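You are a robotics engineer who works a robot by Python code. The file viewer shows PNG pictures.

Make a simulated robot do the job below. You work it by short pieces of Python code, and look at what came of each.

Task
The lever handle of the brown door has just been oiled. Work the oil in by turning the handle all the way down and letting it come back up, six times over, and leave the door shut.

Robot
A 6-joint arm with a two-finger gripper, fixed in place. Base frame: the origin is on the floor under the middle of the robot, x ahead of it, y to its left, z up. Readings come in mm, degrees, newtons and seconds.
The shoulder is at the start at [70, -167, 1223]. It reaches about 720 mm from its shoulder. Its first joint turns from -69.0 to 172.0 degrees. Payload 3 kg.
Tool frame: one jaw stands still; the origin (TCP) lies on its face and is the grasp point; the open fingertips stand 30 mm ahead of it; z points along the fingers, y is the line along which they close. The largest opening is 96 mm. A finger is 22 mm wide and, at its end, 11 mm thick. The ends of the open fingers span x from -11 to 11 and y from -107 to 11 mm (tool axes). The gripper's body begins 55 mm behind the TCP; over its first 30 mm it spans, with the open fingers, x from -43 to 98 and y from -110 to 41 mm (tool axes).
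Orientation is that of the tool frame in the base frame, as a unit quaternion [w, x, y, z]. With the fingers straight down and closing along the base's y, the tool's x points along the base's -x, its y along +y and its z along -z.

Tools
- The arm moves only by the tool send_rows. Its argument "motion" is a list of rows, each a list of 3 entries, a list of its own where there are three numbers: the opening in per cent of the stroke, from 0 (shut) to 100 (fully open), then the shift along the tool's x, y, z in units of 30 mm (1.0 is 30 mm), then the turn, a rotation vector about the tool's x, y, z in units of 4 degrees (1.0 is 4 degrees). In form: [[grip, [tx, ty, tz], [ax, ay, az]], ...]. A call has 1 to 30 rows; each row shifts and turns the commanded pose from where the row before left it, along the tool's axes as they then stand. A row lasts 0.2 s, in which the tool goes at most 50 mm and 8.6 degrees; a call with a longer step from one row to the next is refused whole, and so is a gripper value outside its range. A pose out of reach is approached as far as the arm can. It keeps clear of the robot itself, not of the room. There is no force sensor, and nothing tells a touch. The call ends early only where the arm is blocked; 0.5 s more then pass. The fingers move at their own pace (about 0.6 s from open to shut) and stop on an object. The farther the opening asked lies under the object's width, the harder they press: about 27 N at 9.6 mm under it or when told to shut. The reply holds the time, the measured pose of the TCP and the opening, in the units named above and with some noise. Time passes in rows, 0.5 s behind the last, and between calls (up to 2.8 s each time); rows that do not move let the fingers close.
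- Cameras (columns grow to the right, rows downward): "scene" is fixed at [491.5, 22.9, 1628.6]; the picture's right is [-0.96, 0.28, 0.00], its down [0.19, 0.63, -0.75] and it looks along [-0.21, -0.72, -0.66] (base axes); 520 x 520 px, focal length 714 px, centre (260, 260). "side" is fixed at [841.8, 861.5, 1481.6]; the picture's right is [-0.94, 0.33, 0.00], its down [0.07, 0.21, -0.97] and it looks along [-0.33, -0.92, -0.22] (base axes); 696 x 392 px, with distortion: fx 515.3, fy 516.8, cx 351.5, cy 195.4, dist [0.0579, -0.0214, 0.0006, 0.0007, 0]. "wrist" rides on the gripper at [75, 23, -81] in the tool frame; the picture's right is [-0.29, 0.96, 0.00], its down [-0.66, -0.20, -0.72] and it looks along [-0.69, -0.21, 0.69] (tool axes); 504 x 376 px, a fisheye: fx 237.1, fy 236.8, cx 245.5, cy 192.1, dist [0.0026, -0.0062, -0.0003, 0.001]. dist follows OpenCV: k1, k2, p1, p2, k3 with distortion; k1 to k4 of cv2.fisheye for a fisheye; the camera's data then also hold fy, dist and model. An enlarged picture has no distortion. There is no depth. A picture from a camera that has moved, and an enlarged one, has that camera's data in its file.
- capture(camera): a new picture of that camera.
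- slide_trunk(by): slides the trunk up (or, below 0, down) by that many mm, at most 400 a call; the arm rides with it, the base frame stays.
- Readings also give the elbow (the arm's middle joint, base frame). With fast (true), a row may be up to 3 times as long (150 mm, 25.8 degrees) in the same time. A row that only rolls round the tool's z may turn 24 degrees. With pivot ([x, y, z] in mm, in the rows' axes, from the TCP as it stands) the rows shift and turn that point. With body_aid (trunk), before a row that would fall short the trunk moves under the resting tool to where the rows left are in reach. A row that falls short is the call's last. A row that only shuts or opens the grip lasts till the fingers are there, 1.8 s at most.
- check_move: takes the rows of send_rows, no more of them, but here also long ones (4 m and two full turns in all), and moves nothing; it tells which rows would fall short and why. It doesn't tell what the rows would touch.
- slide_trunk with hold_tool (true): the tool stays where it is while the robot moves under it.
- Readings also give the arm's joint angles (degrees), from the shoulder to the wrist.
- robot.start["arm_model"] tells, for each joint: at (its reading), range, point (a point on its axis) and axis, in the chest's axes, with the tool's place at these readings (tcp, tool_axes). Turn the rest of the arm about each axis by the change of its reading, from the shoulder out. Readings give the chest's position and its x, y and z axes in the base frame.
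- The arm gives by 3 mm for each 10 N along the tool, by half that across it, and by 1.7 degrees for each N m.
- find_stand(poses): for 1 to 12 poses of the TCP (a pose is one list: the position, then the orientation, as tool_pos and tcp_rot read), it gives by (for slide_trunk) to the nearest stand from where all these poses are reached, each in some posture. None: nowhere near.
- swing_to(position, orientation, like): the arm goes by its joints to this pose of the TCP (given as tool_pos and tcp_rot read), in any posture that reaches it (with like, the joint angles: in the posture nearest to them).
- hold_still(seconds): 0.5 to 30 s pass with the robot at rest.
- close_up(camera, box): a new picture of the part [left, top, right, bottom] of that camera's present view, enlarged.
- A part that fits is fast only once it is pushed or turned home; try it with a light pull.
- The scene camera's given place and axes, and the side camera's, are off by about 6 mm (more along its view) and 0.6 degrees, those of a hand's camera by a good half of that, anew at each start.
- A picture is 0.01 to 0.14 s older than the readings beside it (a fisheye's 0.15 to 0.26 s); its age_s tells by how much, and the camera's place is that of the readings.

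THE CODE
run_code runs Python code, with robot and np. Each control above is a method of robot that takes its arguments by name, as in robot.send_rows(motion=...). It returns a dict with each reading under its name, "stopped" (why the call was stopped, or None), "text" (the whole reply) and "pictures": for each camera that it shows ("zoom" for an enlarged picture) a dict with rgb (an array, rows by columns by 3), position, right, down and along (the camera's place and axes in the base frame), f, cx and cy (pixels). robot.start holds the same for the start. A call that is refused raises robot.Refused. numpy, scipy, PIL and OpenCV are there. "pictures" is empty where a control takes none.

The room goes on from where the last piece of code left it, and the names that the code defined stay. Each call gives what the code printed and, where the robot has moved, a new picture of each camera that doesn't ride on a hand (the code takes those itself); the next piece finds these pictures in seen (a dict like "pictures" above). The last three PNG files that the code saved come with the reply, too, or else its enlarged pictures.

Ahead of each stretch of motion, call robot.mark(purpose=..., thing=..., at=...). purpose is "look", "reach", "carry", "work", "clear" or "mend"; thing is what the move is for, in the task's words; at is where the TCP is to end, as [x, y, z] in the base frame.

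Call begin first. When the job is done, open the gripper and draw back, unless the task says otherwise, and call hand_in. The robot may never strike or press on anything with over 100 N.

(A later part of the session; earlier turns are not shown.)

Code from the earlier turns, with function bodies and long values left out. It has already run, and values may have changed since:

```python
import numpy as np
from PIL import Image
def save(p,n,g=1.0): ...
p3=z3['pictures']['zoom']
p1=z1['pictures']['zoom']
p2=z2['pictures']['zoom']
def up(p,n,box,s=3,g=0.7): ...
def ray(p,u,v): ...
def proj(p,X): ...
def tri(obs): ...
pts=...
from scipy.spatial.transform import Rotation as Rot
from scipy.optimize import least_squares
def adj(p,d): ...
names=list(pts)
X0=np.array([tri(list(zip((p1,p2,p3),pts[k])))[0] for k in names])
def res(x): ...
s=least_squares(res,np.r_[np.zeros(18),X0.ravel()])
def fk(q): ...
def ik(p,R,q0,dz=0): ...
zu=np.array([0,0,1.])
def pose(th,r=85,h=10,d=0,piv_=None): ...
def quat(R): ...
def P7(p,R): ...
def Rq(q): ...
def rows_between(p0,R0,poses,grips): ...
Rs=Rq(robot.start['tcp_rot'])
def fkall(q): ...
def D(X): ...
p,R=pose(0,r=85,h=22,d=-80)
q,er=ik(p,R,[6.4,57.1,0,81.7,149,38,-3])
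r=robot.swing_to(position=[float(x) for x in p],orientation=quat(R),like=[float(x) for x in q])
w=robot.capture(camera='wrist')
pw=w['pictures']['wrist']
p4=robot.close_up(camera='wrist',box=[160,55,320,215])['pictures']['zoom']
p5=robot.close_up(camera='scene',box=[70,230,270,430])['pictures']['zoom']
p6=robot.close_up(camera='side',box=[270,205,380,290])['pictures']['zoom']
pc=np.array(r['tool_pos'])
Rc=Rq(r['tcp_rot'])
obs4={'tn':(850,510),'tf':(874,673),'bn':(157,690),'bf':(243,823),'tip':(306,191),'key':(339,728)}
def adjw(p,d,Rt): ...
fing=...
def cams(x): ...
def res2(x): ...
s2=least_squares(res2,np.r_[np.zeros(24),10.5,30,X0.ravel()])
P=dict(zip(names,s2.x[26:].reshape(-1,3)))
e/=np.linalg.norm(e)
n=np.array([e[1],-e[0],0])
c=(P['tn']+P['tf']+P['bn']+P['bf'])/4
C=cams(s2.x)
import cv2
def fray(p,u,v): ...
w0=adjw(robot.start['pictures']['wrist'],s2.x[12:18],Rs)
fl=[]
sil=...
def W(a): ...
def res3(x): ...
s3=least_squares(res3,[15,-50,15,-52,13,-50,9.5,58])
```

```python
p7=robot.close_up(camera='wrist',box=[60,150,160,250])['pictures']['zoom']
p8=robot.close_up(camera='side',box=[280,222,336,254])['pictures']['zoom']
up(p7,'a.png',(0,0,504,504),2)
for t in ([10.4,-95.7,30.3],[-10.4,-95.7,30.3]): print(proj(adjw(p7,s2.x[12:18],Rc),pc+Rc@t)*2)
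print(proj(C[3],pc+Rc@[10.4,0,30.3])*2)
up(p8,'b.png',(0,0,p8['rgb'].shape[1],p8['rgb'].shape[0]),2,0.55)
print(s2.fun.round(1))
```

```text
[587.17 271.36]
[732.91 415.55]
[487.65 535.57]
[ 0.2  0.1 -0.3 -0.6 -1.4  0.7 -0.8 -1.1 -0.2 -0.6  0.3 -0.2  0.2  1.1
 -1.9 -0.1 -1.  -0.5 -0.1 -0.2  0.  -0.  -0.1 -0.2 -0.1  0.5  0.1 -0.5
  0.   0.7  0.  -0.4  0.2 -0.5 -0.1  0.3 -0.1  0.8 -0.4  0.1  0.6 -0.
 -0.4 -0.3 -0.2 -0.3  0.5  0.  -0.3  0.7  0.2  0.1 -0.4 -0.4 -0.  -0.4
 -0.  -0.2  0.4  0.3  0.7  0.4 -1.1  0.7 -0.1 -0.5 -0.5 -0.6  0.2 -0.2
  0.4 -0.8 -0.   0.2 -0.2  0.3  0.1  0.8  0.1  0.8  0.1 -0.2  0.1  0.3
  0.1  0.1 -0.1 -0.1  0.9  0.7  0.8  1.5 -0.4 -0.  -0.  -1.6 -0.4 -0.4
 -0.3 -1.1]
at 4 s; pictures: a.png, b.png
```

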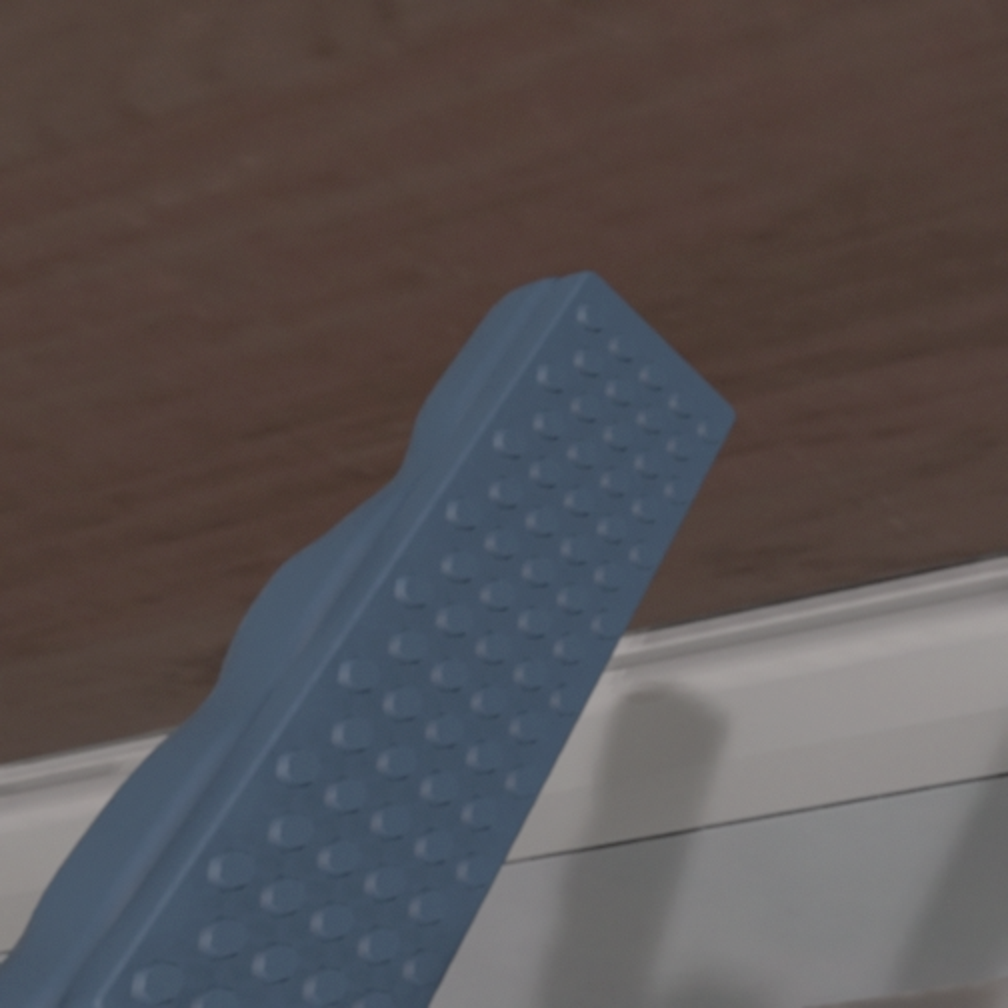

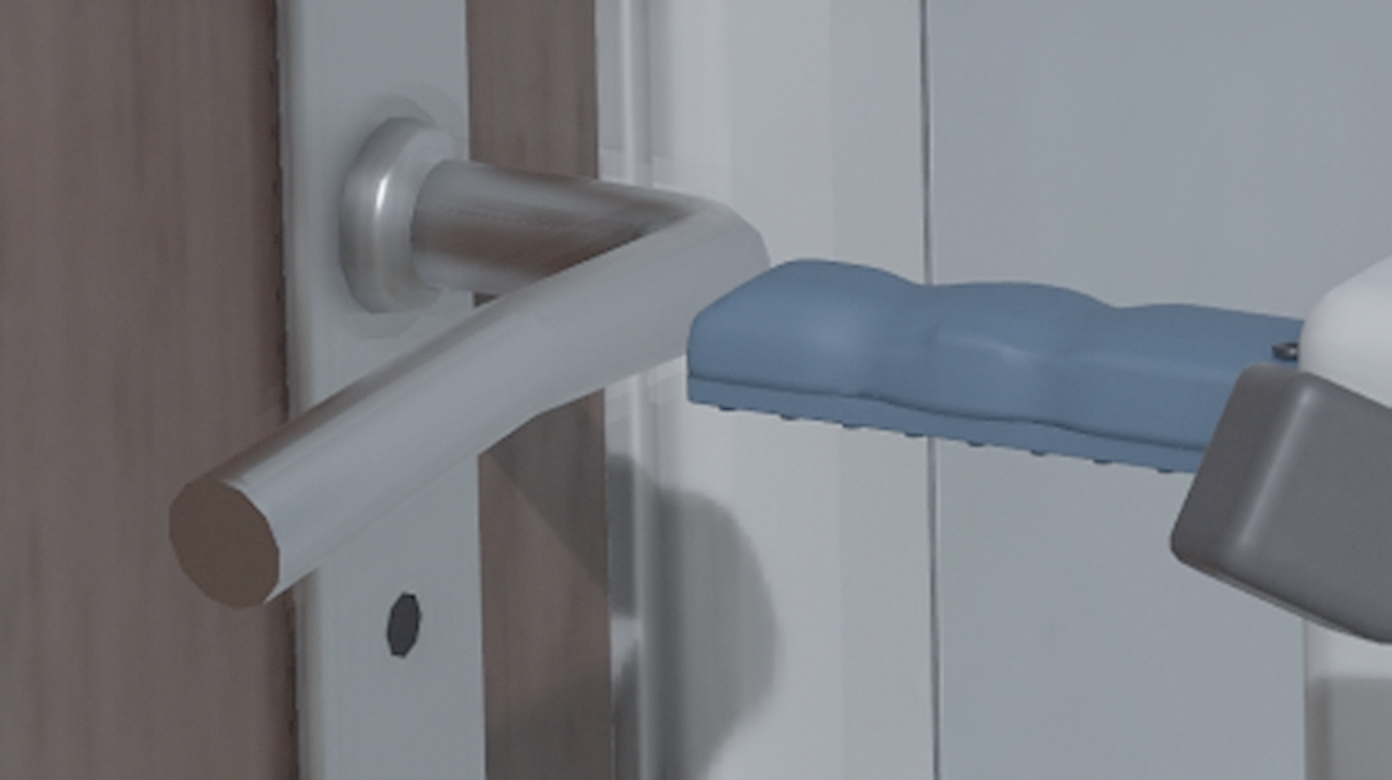

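```python
C=list(cams(s2.x))+[adj(p8,s2.x[6:12])]
sil[0]=(4,np.array([(200,478),(290,420),(400,358),(500,297),(600,253),(670,221),(270,600),(380,525),(480,455),(535,415),(600,390),(685,355)])/2)
s3=least_squares(res3,[15,-50,18,-52,12,-50,8.3,58]);print(s3.x,s3.fun)
x=s3.x;slope=np.degrees(np.arctan2(x[2]-x[4],117-x[7]));print('slope',slope)
Rg=np.c_[e,zu,n]
piv=W([0,15,-51])
rr=88;hc=np.interp(rr,[x[7],117],[x[2],x[4]]);print('centre height',hc,'n',np.interp(rr,[x[7],117],[x[3],x[5]]))
th0=6.0
R0=Rg@Rot.from_euler('z',-th0,degrees=True).as_matrix()
lc=W([rr,hc,-51]);g0=lc+R0@[0,8.3,-5]
print(g0,R0.T@(piv-g0))
def gp(th,dy=0,dz=0):
    M=Rot.from_rotvec(-n*np.radians(th)).as_matrix()
    return piv+M@(g0+R0@[0,dy,dz]-piv),M@R0
print(robot.check_move(motion=rows_between(pc,Rc,[gp(0,8,-40),gp(0,6,0),gp(0)]+[gp(t) for t in (10,20,30,40,50,60)],[60]*9))['text'])
```

```text
[ 16.98 -54.56  19.03 -53.57  10.96 -48.42   7.6   57.28] [ 1.39  1.33  0.35  0.22  0.35  0.58  0.1  -0.03 -0.34 -0.67  0.01  0.35
  0.78  0.58 -0.78  0.51  0.56  0.19 -0.65 -0.26  0.07  0.25  0.66 -2.12
 -1.34 -0.69  0.35 -0.04 -0.53  0.14 -0.38 -0.94 -0.07]
slope 7.6947360934474505
centre height 14.875379676225151 n -50.92093566811214
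[ 507.06 -562.78 1027.31] [-87.53 -17.37   5.  ]
every row is in reach
at 4 s; pictures: scene, side
```

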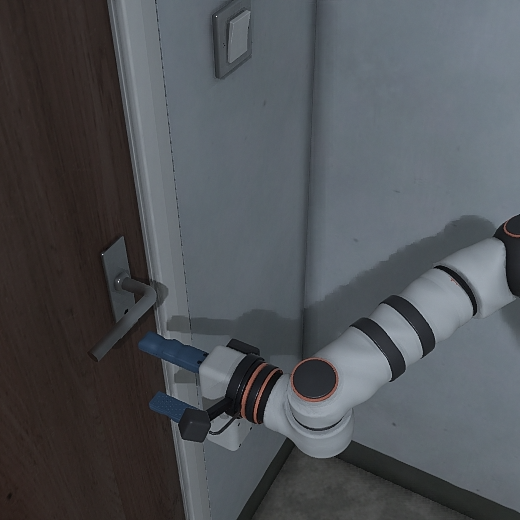

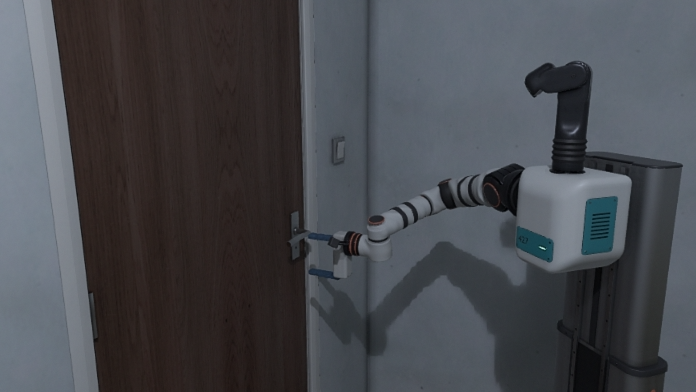

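```python
th0=7.0
R0=Rg@Rot.from_euler('z',-th0,degrees=True).as_matrix();g0=lc+R0@[0,8.3,-5]
cmd=(p,R)   # last commanded pose
def go(poses,grips,**kw):
    global cmd,last
    last=robot.send_rows(motion=rows_between(*cmd,poses,grips),**kw)
    cmd=poses[-1]
    pm=np.array(last['tool_pos']);Rm=Rq(last['tcp_rot'])
    print('t',last['time_s'],'stopped',last['stopped'],'pos',pm,'err(tool)',cmd[1].T@(pm-cmd[0]),'rot',np.degrees(Rot.from_matrix(cmd[1].T@Rm).as_rotvec()),'w',last['gripper_width'],'q',last['joint angles'])
    return last
a=gp(0,7,-58);a=(a[0],Rg@Rot.from_euler('z',-3.5,degrees=True).as_matrix())
poses=[a,gp(0,7,-38),gp(0,6,-20),gp(0,5,-7),gp(0,3,0)]
robot.mark(purpose='reach',thing='lever handle of the brown door',at=[float(v) for v in poses[-1][0]])
go(poses,[85,70,55,45,45])
def look():
    global A,B,Cc
    A=robot.close_up(camera='wrist',box=[130,40,330,240])['pictures']['zoom']
    B=robot.close_up(camera='scene',box=[60,230,230,400])['pictures']['zoom']
    Cc=robot.close_up(camera='side',box=[265,205,365,290])['pictures']['zoom']
    up(A,'a.png',(0,0,504,504),2);up(B,'b.png',(0,0,520,520),2);up(Cc,'c.png',(0,0,Cc['rgb'].shape[1],Cc['rgb'].shape[0]),2,.6)
look()
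```

```text
t 5.8 stopped None pos [ 507.5 -561.2 1029.9] err(tool) [ 0.96 -0.26 -0.8 ] rot [0.14 0.03 0.12] w 42.7 q [5.0, 58.5, 0.0, 86.1, 151.8, 41.5, -11.8]
at 6 s; pictures: scene, side, a.png, b.png, c.png
```

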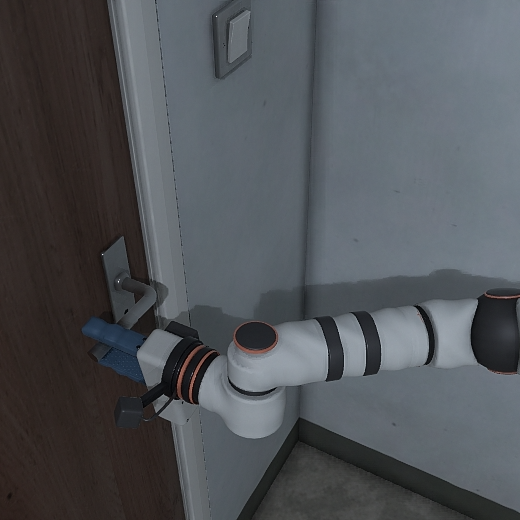

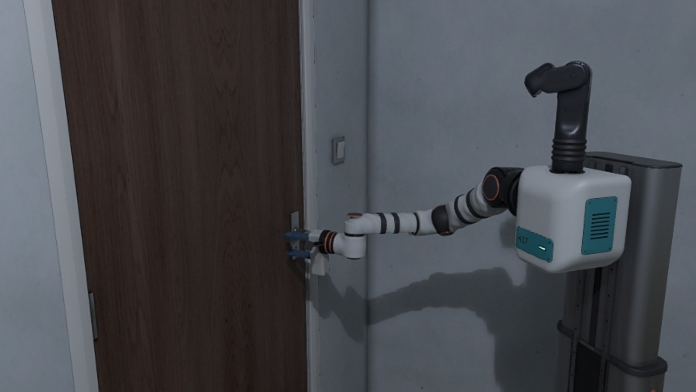

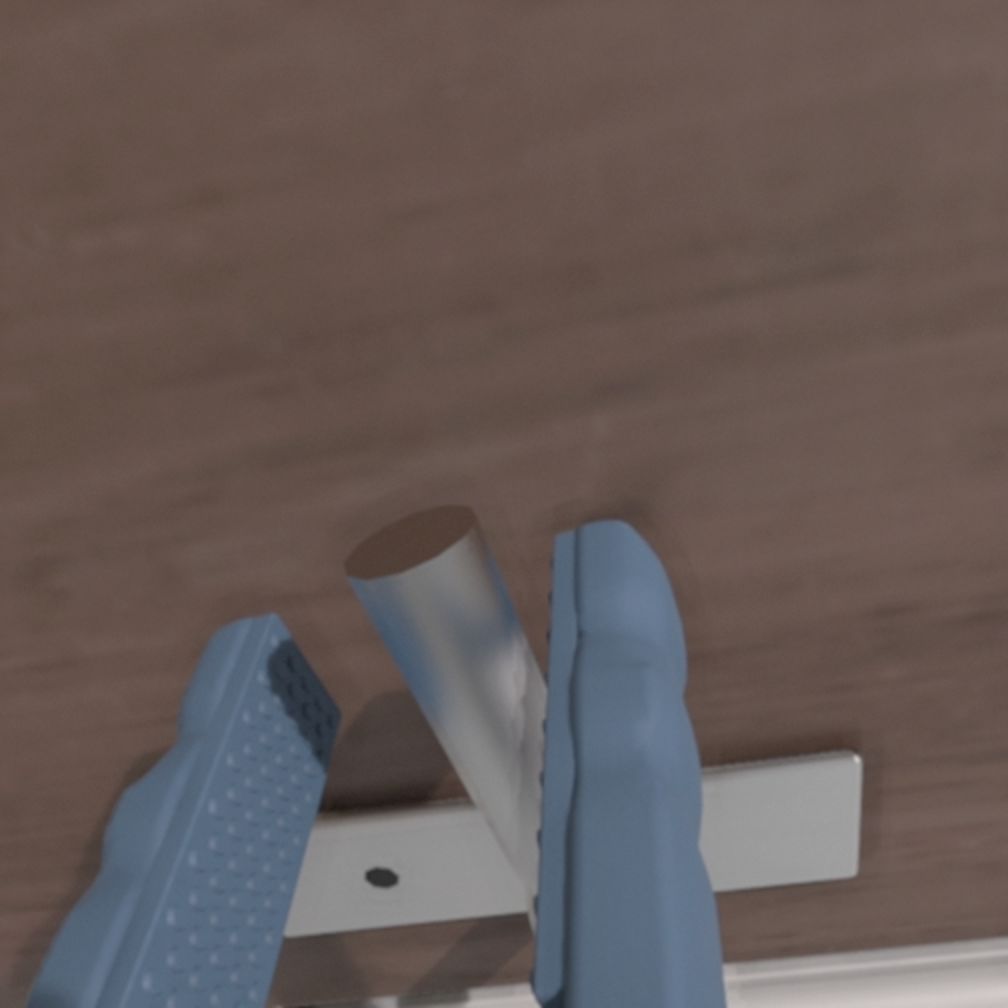

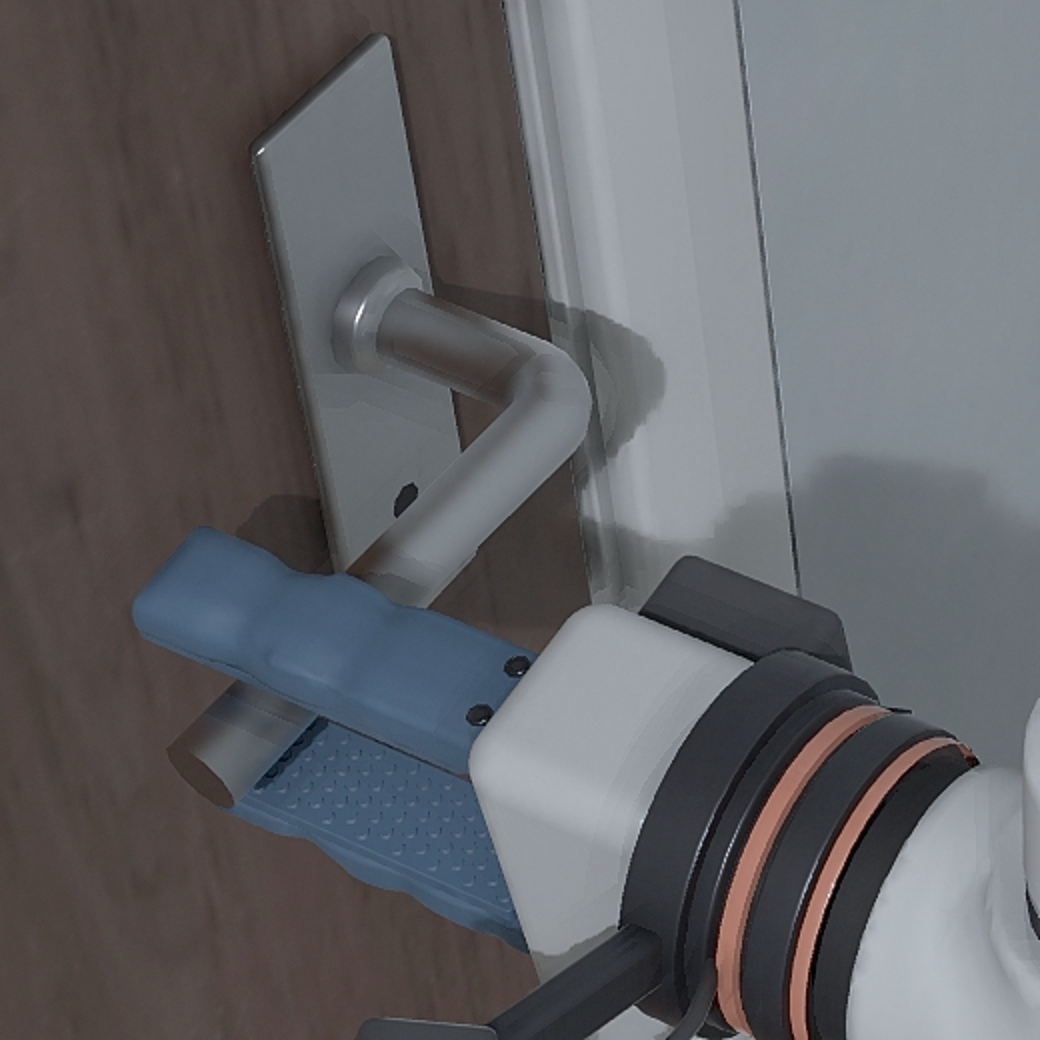

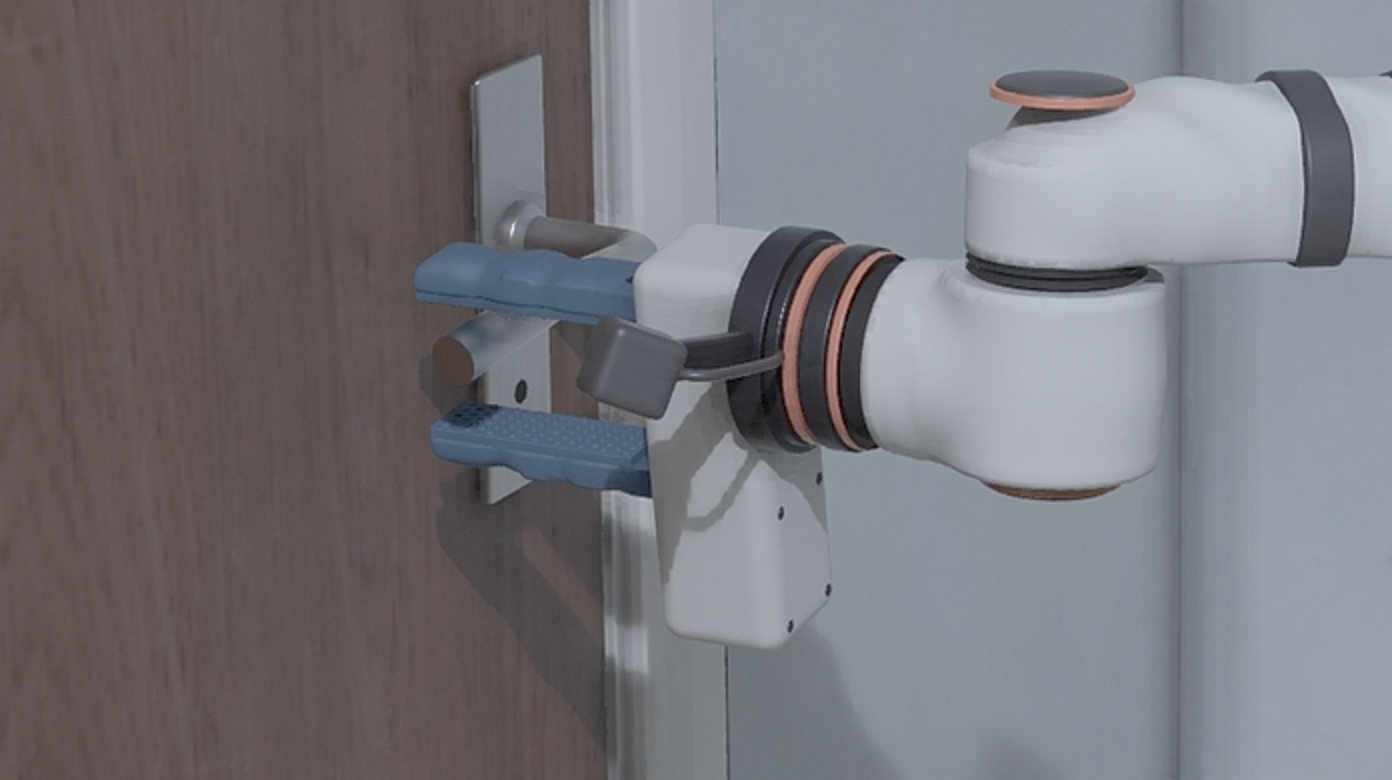

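```python
pm=np.array(last['tool_pos']);Rm=Rq(last['tcp_rot'])
Aw=adjw(A,s2.x[12:18],Rm);Bw=adj(B,s2.x[0:6]);Cw=adj(Cc,s2.x[6:12])
for k in('tn','tf','key','tip'):print(k,proj(Aw,P[k])*2)
X,er=tri([(Aw,(410/2,543/2)),(Bw,(199/2,777/2)),(Cw,(453/2,360/2))]);print(X,er,D(X),Rm.T@(X-pm))
for nm,uv in(('tn',(858,755)),('tf',(857,877)),('key',(382,877))):
    o,d=ray(Aw,uv[0]/2,uv[1]/2);print(nm,np.cross(d,np.cross(P[nm]-o,d))@Rg)
# lever edges in the wrist view, cut with the plane tool z = lever centre
for uv in((348,572),(440,740),(500,845),(474,515),(545,680)):
    o,d=ray(Aw,uv[0]/2,uv[1]/2);o=Rm.T@(o-pm);d=Rm.T@d
    print(uv,o+d*(6-o[2])/d[2])
ref=dict(A=A,B=B,C=Cc)
```

```text
tn [864.63 754.72]
tf [860.68 873.78]
key [378.6  876.97]
tip [406.87 531.72]
[ 530.73 -551.76 1014.98] [1.0, 0.9, 0.7] [113.36  10.8  -46.96] [ 24.68 -12.02   9.88]
tn [ 0.09  1.32 -0.19]
tf [0.53 0.93 0.49]
key [ 0.29 -0.76 -0.09]
(348, 572) [ 24.18 -19.01   6.  ]
(440, 740) [ -2.75 -19.52   6.  ]
(500, 845) [-25.15 -19.58   6.  ]
(474, 515) [26.74 -2.76  6.  ]
(545, 680) [ 2.97 -2.88  6.  ]
at 6 s; pictures: none, as the robot has not moved
```

```python
cmd=(cmd[0]+cmd[1]@np.array([0.7,-0.2,-0.6]),cmd[1])
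g0=cmd[0]+R0@[0,-3,0]
piv=W([0.2,15.2,-51])
print('pivot in tool',R0.T@(piv-g0))
robot.mark(purpose='reach',thing='lever handle of the brown door',at=[float(v) for v in g0])
go([gp(0),gp(0)],[20,0])
def ang(l):
    v=np.array(l['tool_pos'])-piv;v0=g0-piv
    return np.degrees(np.arctan2(v0[2],v0@e)-np.arctan2(v[2],v@e))
print(ang(last))
assert 11<last['gripper_width']<20
robot.mark(purpose='work',thing='lever handle of the brown door',at=[float(v) for v in gp(22)[0]])
go([gp(t) for t in (3,8,13,18,22)],[0]*5);print(ang(last))
look()
```

```text
pivot in tool [-87.89 -18.48   5.6 ]
t 6.6 stopped None pos [ 506.9 -562.4 1028. ] err(tool) [-0.78  0.9   0.22] rot [ 0.34  0.15 -0.59] w 15.4 q [4.7, 58.4, 0.0, 86.0, 151.4, 41.3, -11.8]
-0.6706061816482899
t 8.0 stopped None pos [ 504.8 -566.   994.8] err(tool) [-1.81  1.13  1.27] rot [-0.04  0.1  -0.39] w 15.4 q [5.5, 52.8, 0.0, 81.2, 142.6, 37.5, -29.7]
21.039896006991537
at 8 s; pictures: scene, side, a.png, b.png, c.png
```

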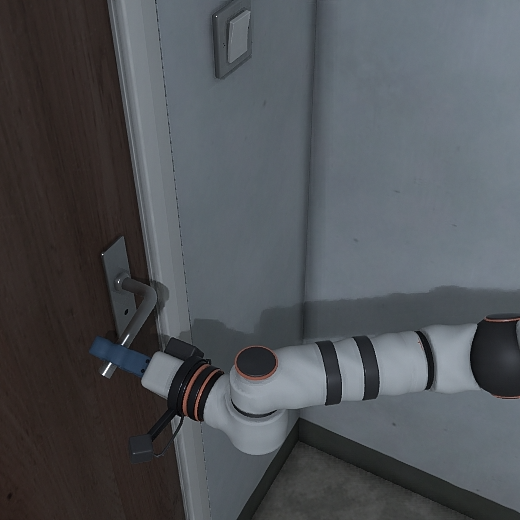

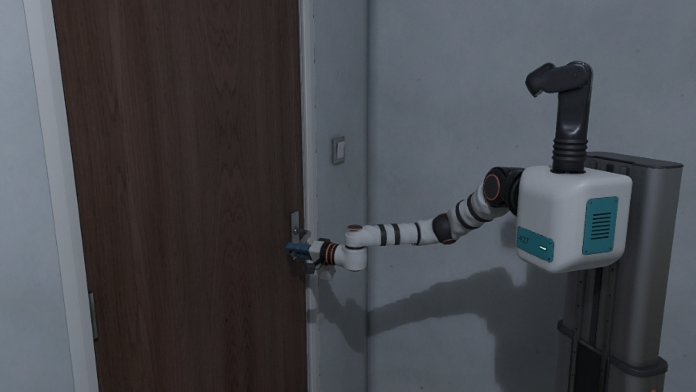

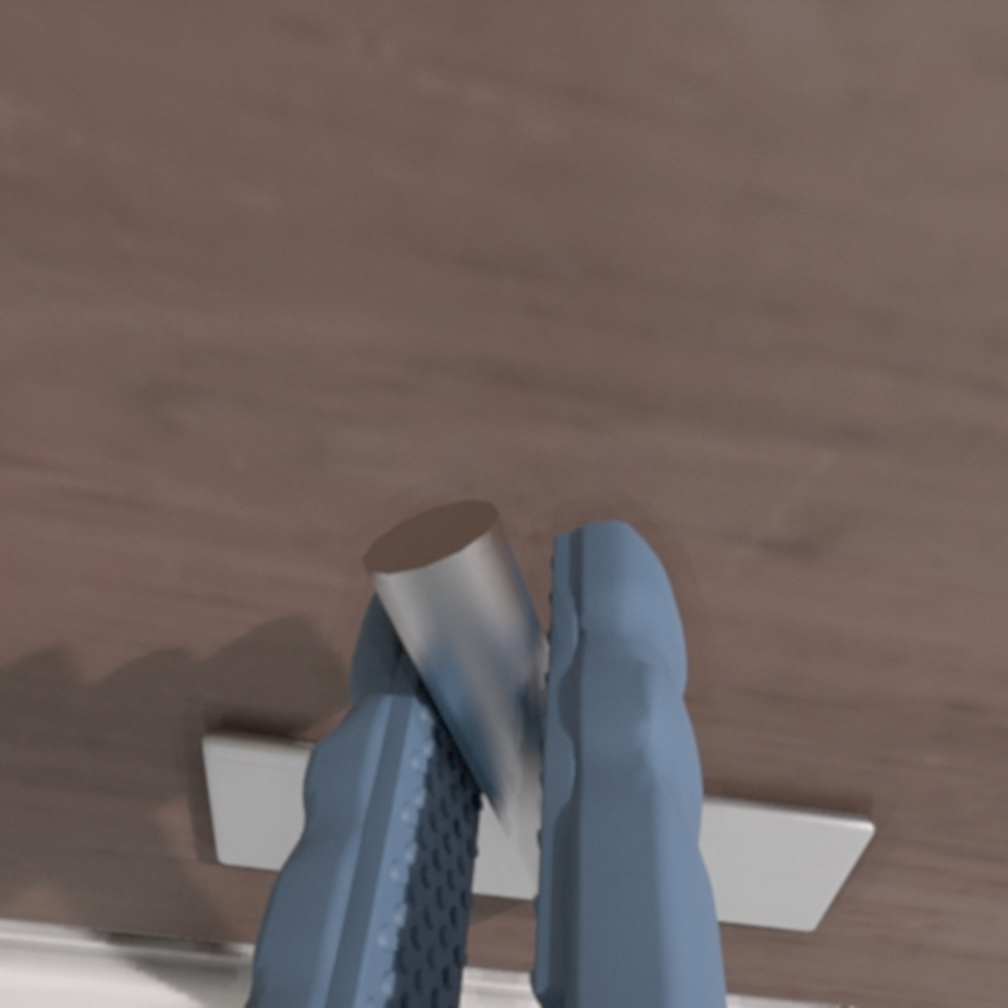

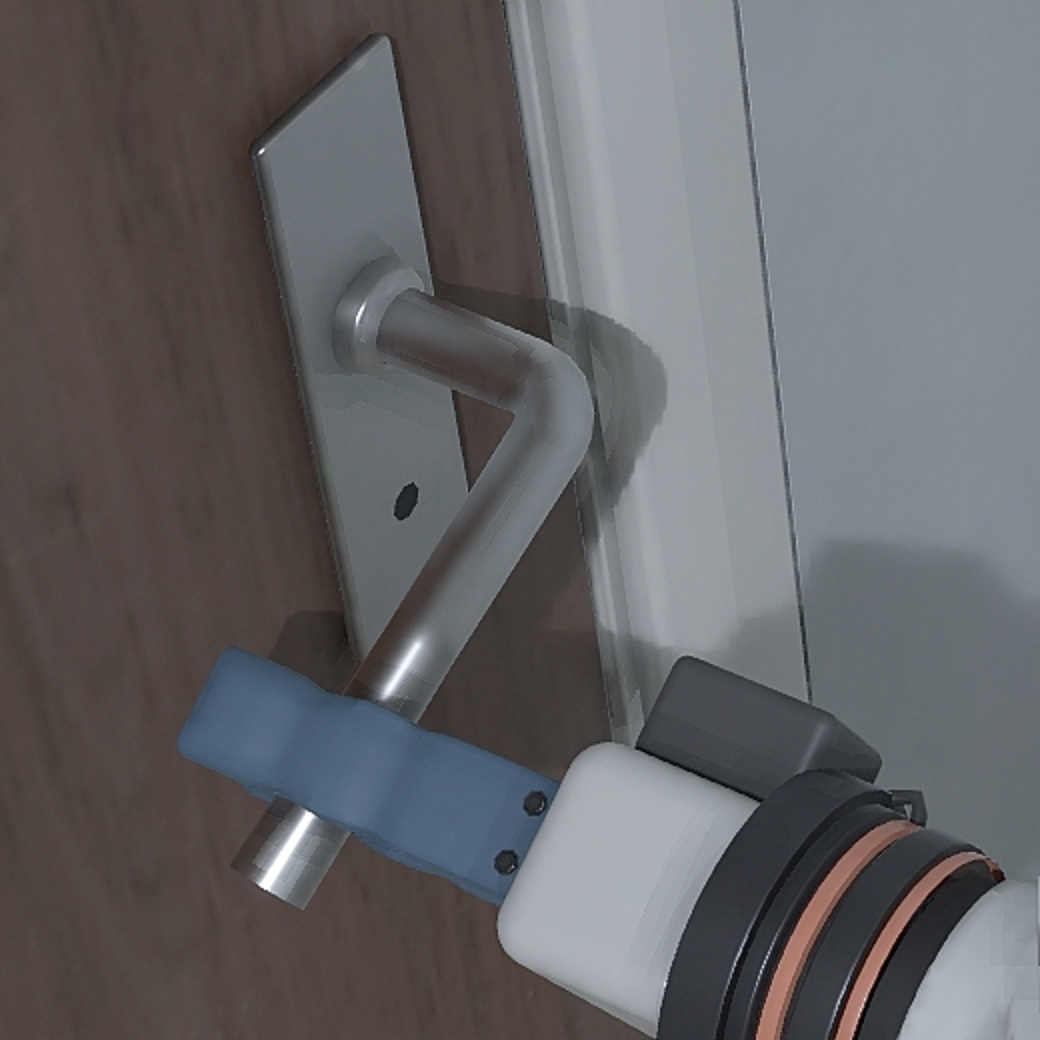

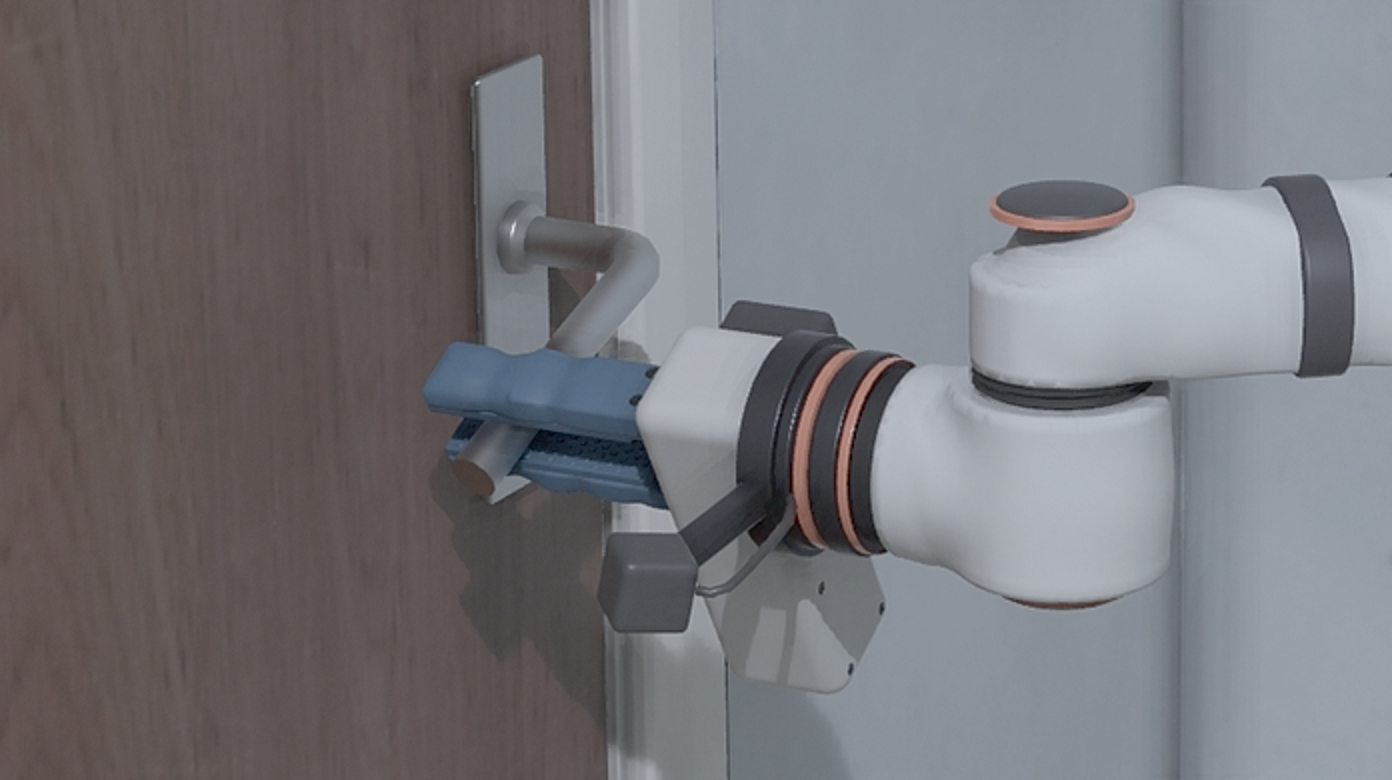

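```python
robot.mark(purpose='work',thing='lever handle of the brown door',at=[float(v) for v in gp(42)[0]])
th=22;log=[]
while th<58:
    th+=4
    go([gp(th)],[0]);a=ang(last);log.append((th,a));print('   cmd',th,'meas',round(a,2),'lag',round(th-a,2))
    if th-a>2.3 or last['stopped']:break
look()
```

```text
t 8.5 stopped None pos [ 503.8 -565.3  989.1] err(tool) [-0.46  2.19  0.06] rot [-0.26  0.14 -0.48] w 15.4 q [5.4, 52.1, 0.0, 80.3, 140.6, 36.9, -32.1]
   cmd 26 meas 24.57 lag 1.43
t 9.3 stopped None pos [ 501.6 -567.4  982.7] err(tool) [-0.69  1.3  -0.02] rot [-0.22  0.02 -0.27] w 15.4 q [5.4, 51.4, 0.0, 79.5, 139.1, 36.5, -34.9]
   cmd 30 meas 29.09 lag 0.91
t 9.9 stopped None pos [ 500.2 -570.5  979. ] err(tool) [-2.26  2.45  1.17] rot [-0.34 -0.01 -0.23] w 15.4 q [5.4, 50.8, 0.0, 78.4, 137.4, 35.8, -37.6]
   cmd 34 meas 32.14 lag 1.86
t 10.4 stopped None pos [ 497.  -571.6  972.2] err(tool) [-1.27  1.42 -0.33] rot [-0.25 -0.01 -0.07] w 15.4 q [5.1, 50.4, 0.0, 77.7, 135.9, 35.4, -40.3]
   cmd 38 meas 36.94 lag 1.06
t 10.9 stopped None pos [ 496.7 -574.4  968.5] err(tool) [-1.52  3.33  1.43] rot [-0.18 -0.08  0.63] w 15.4 q [5.4, 49.9, 0.0, 76.5, 134.5, 34.5, -42.3]
   cmd 42 meas 39.71 lag 2.29
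t 11.5 stopped None pos [ 495.7 -573.2  969.8] err(tool) [-4.2  10.2  -0.12] rot [-0.88 -0.32  2.13] w 16.3 q [5.5, 49.5, 0.0, 75.8, 132.3, 33.9, -42.9]
   cmd 46 meas 38.96 lag 7.04
at 11 s; pictures: scene, side, a.png, b.png, c.png
```

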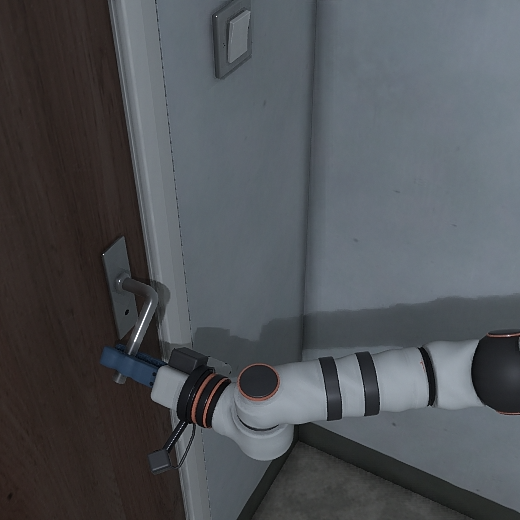

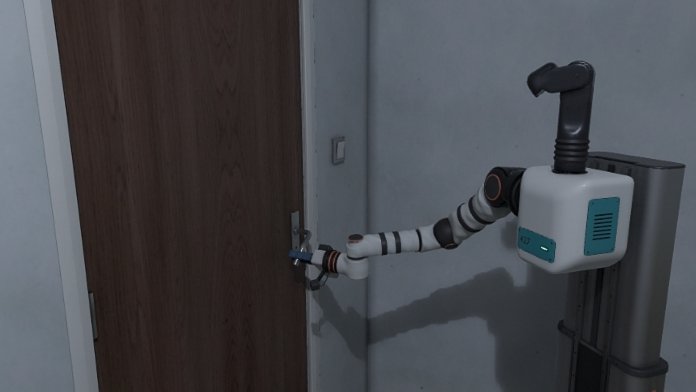

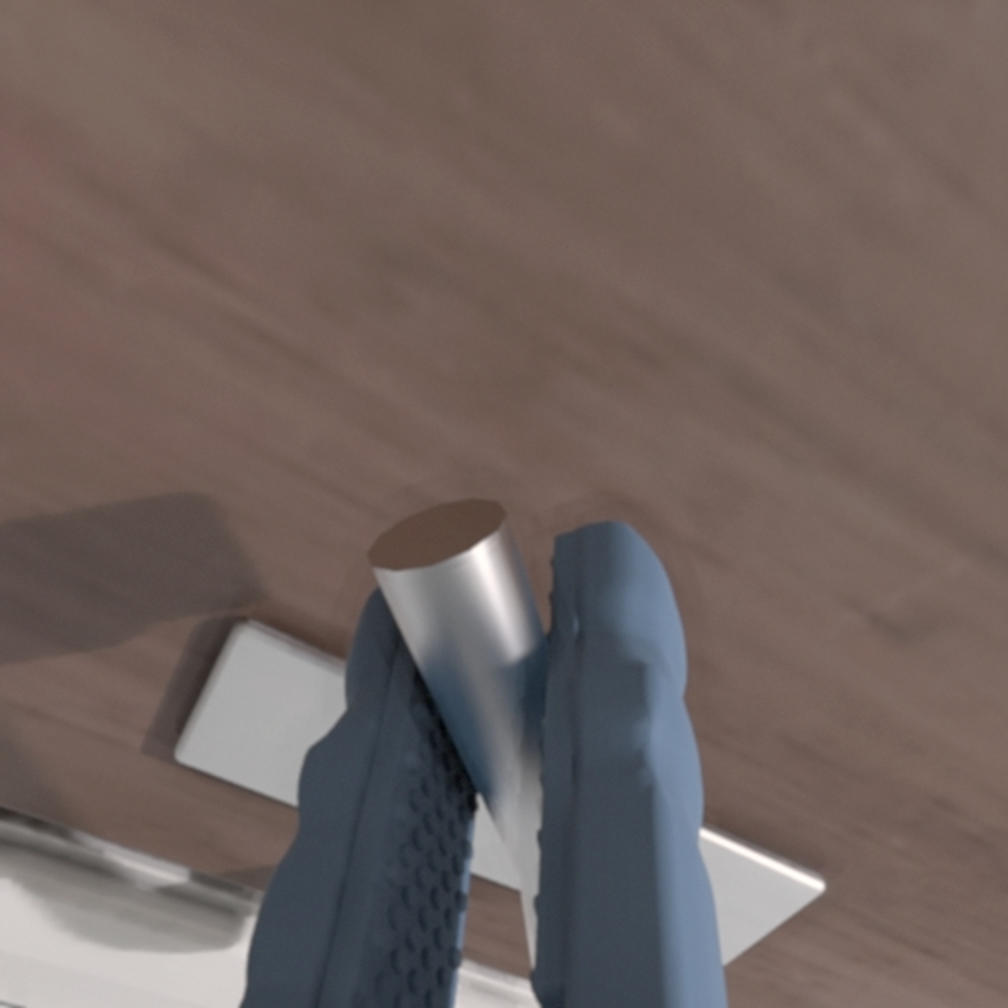

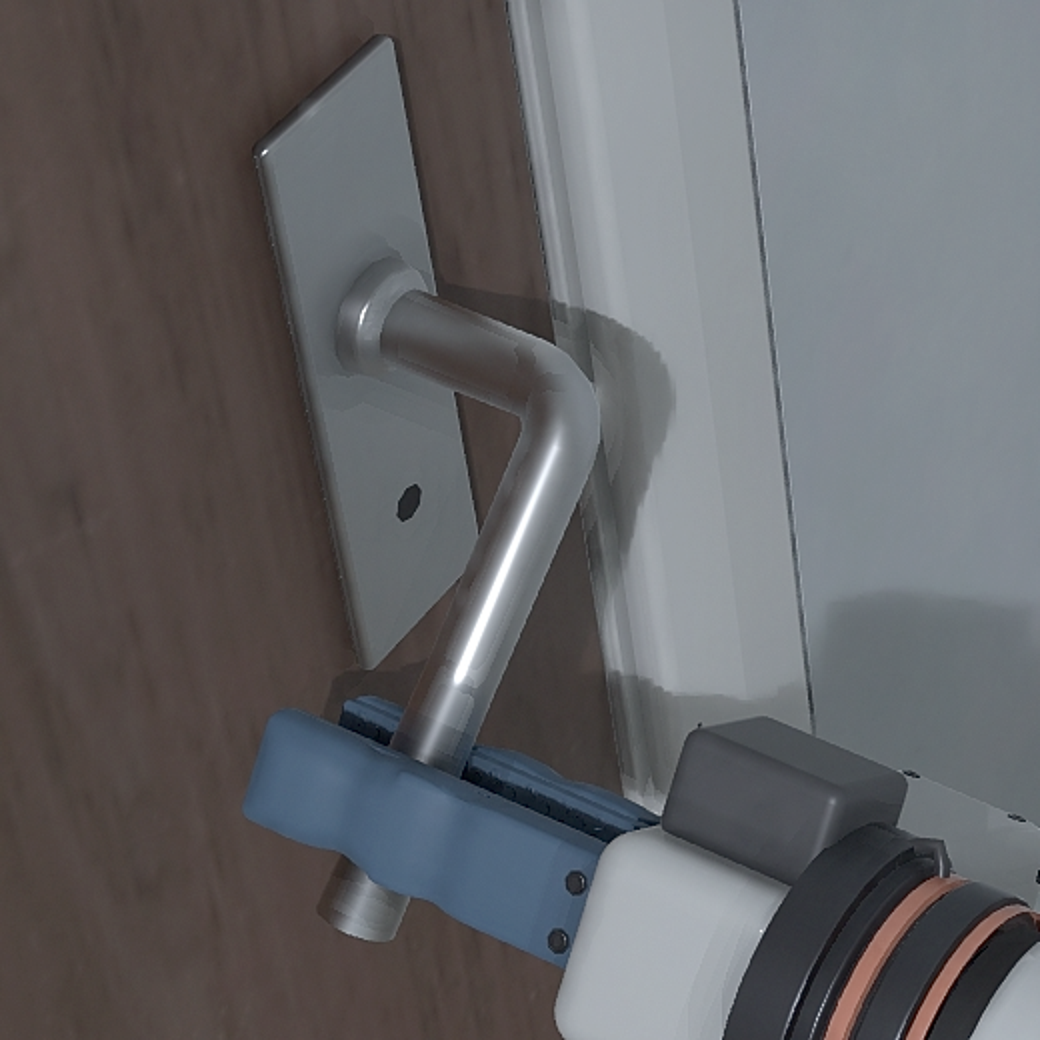

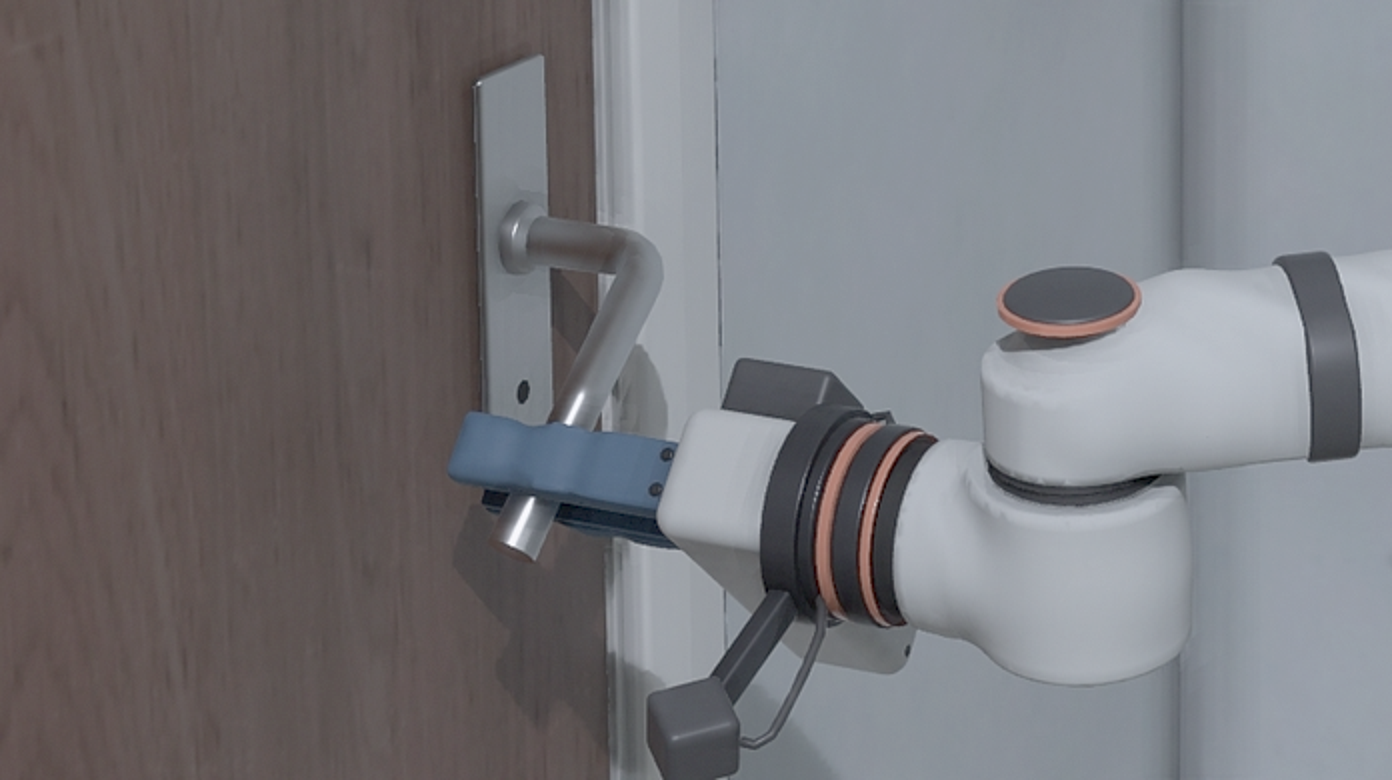

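```python
robot.mark(purpose='work',thing='lever handle of the brown door',at=[float(v) for v in gp(0,0,1)[0]])
ups=(40,32,24,16,8,2.5,0)
go([gp(t,0,1) for t in ups],[0]*len(ups));print(ang(last))
look()
def diffimg(a,b,n):
    x=np.dstack([a['rgb'].mean(2),b['rgb'].mean(2),b['rgb'].mean(2)]);x=(255*(x/255)**.6).astype(np.uint8)
    Image.fromarray(x).resize((x.shape[1]*2,x.shape[0]*2),Image.BICUBIC).save(n)
diffimg(ref['B'],B,'b.png')
```

```text
t 13.2 stopped None pos [ 508.2 -562.6 1027.6] err(tool) [0.04 0.6  0.28] rot [ 0.13 -0.04 -0.68] w 15.7 q [5.2, 57.9, 0.0, 85.6, 150.9, 41.3, -12.1]
-0.3694606073636493
at 13 s; pictures: scene, side, a.png, c.png, b.png
```

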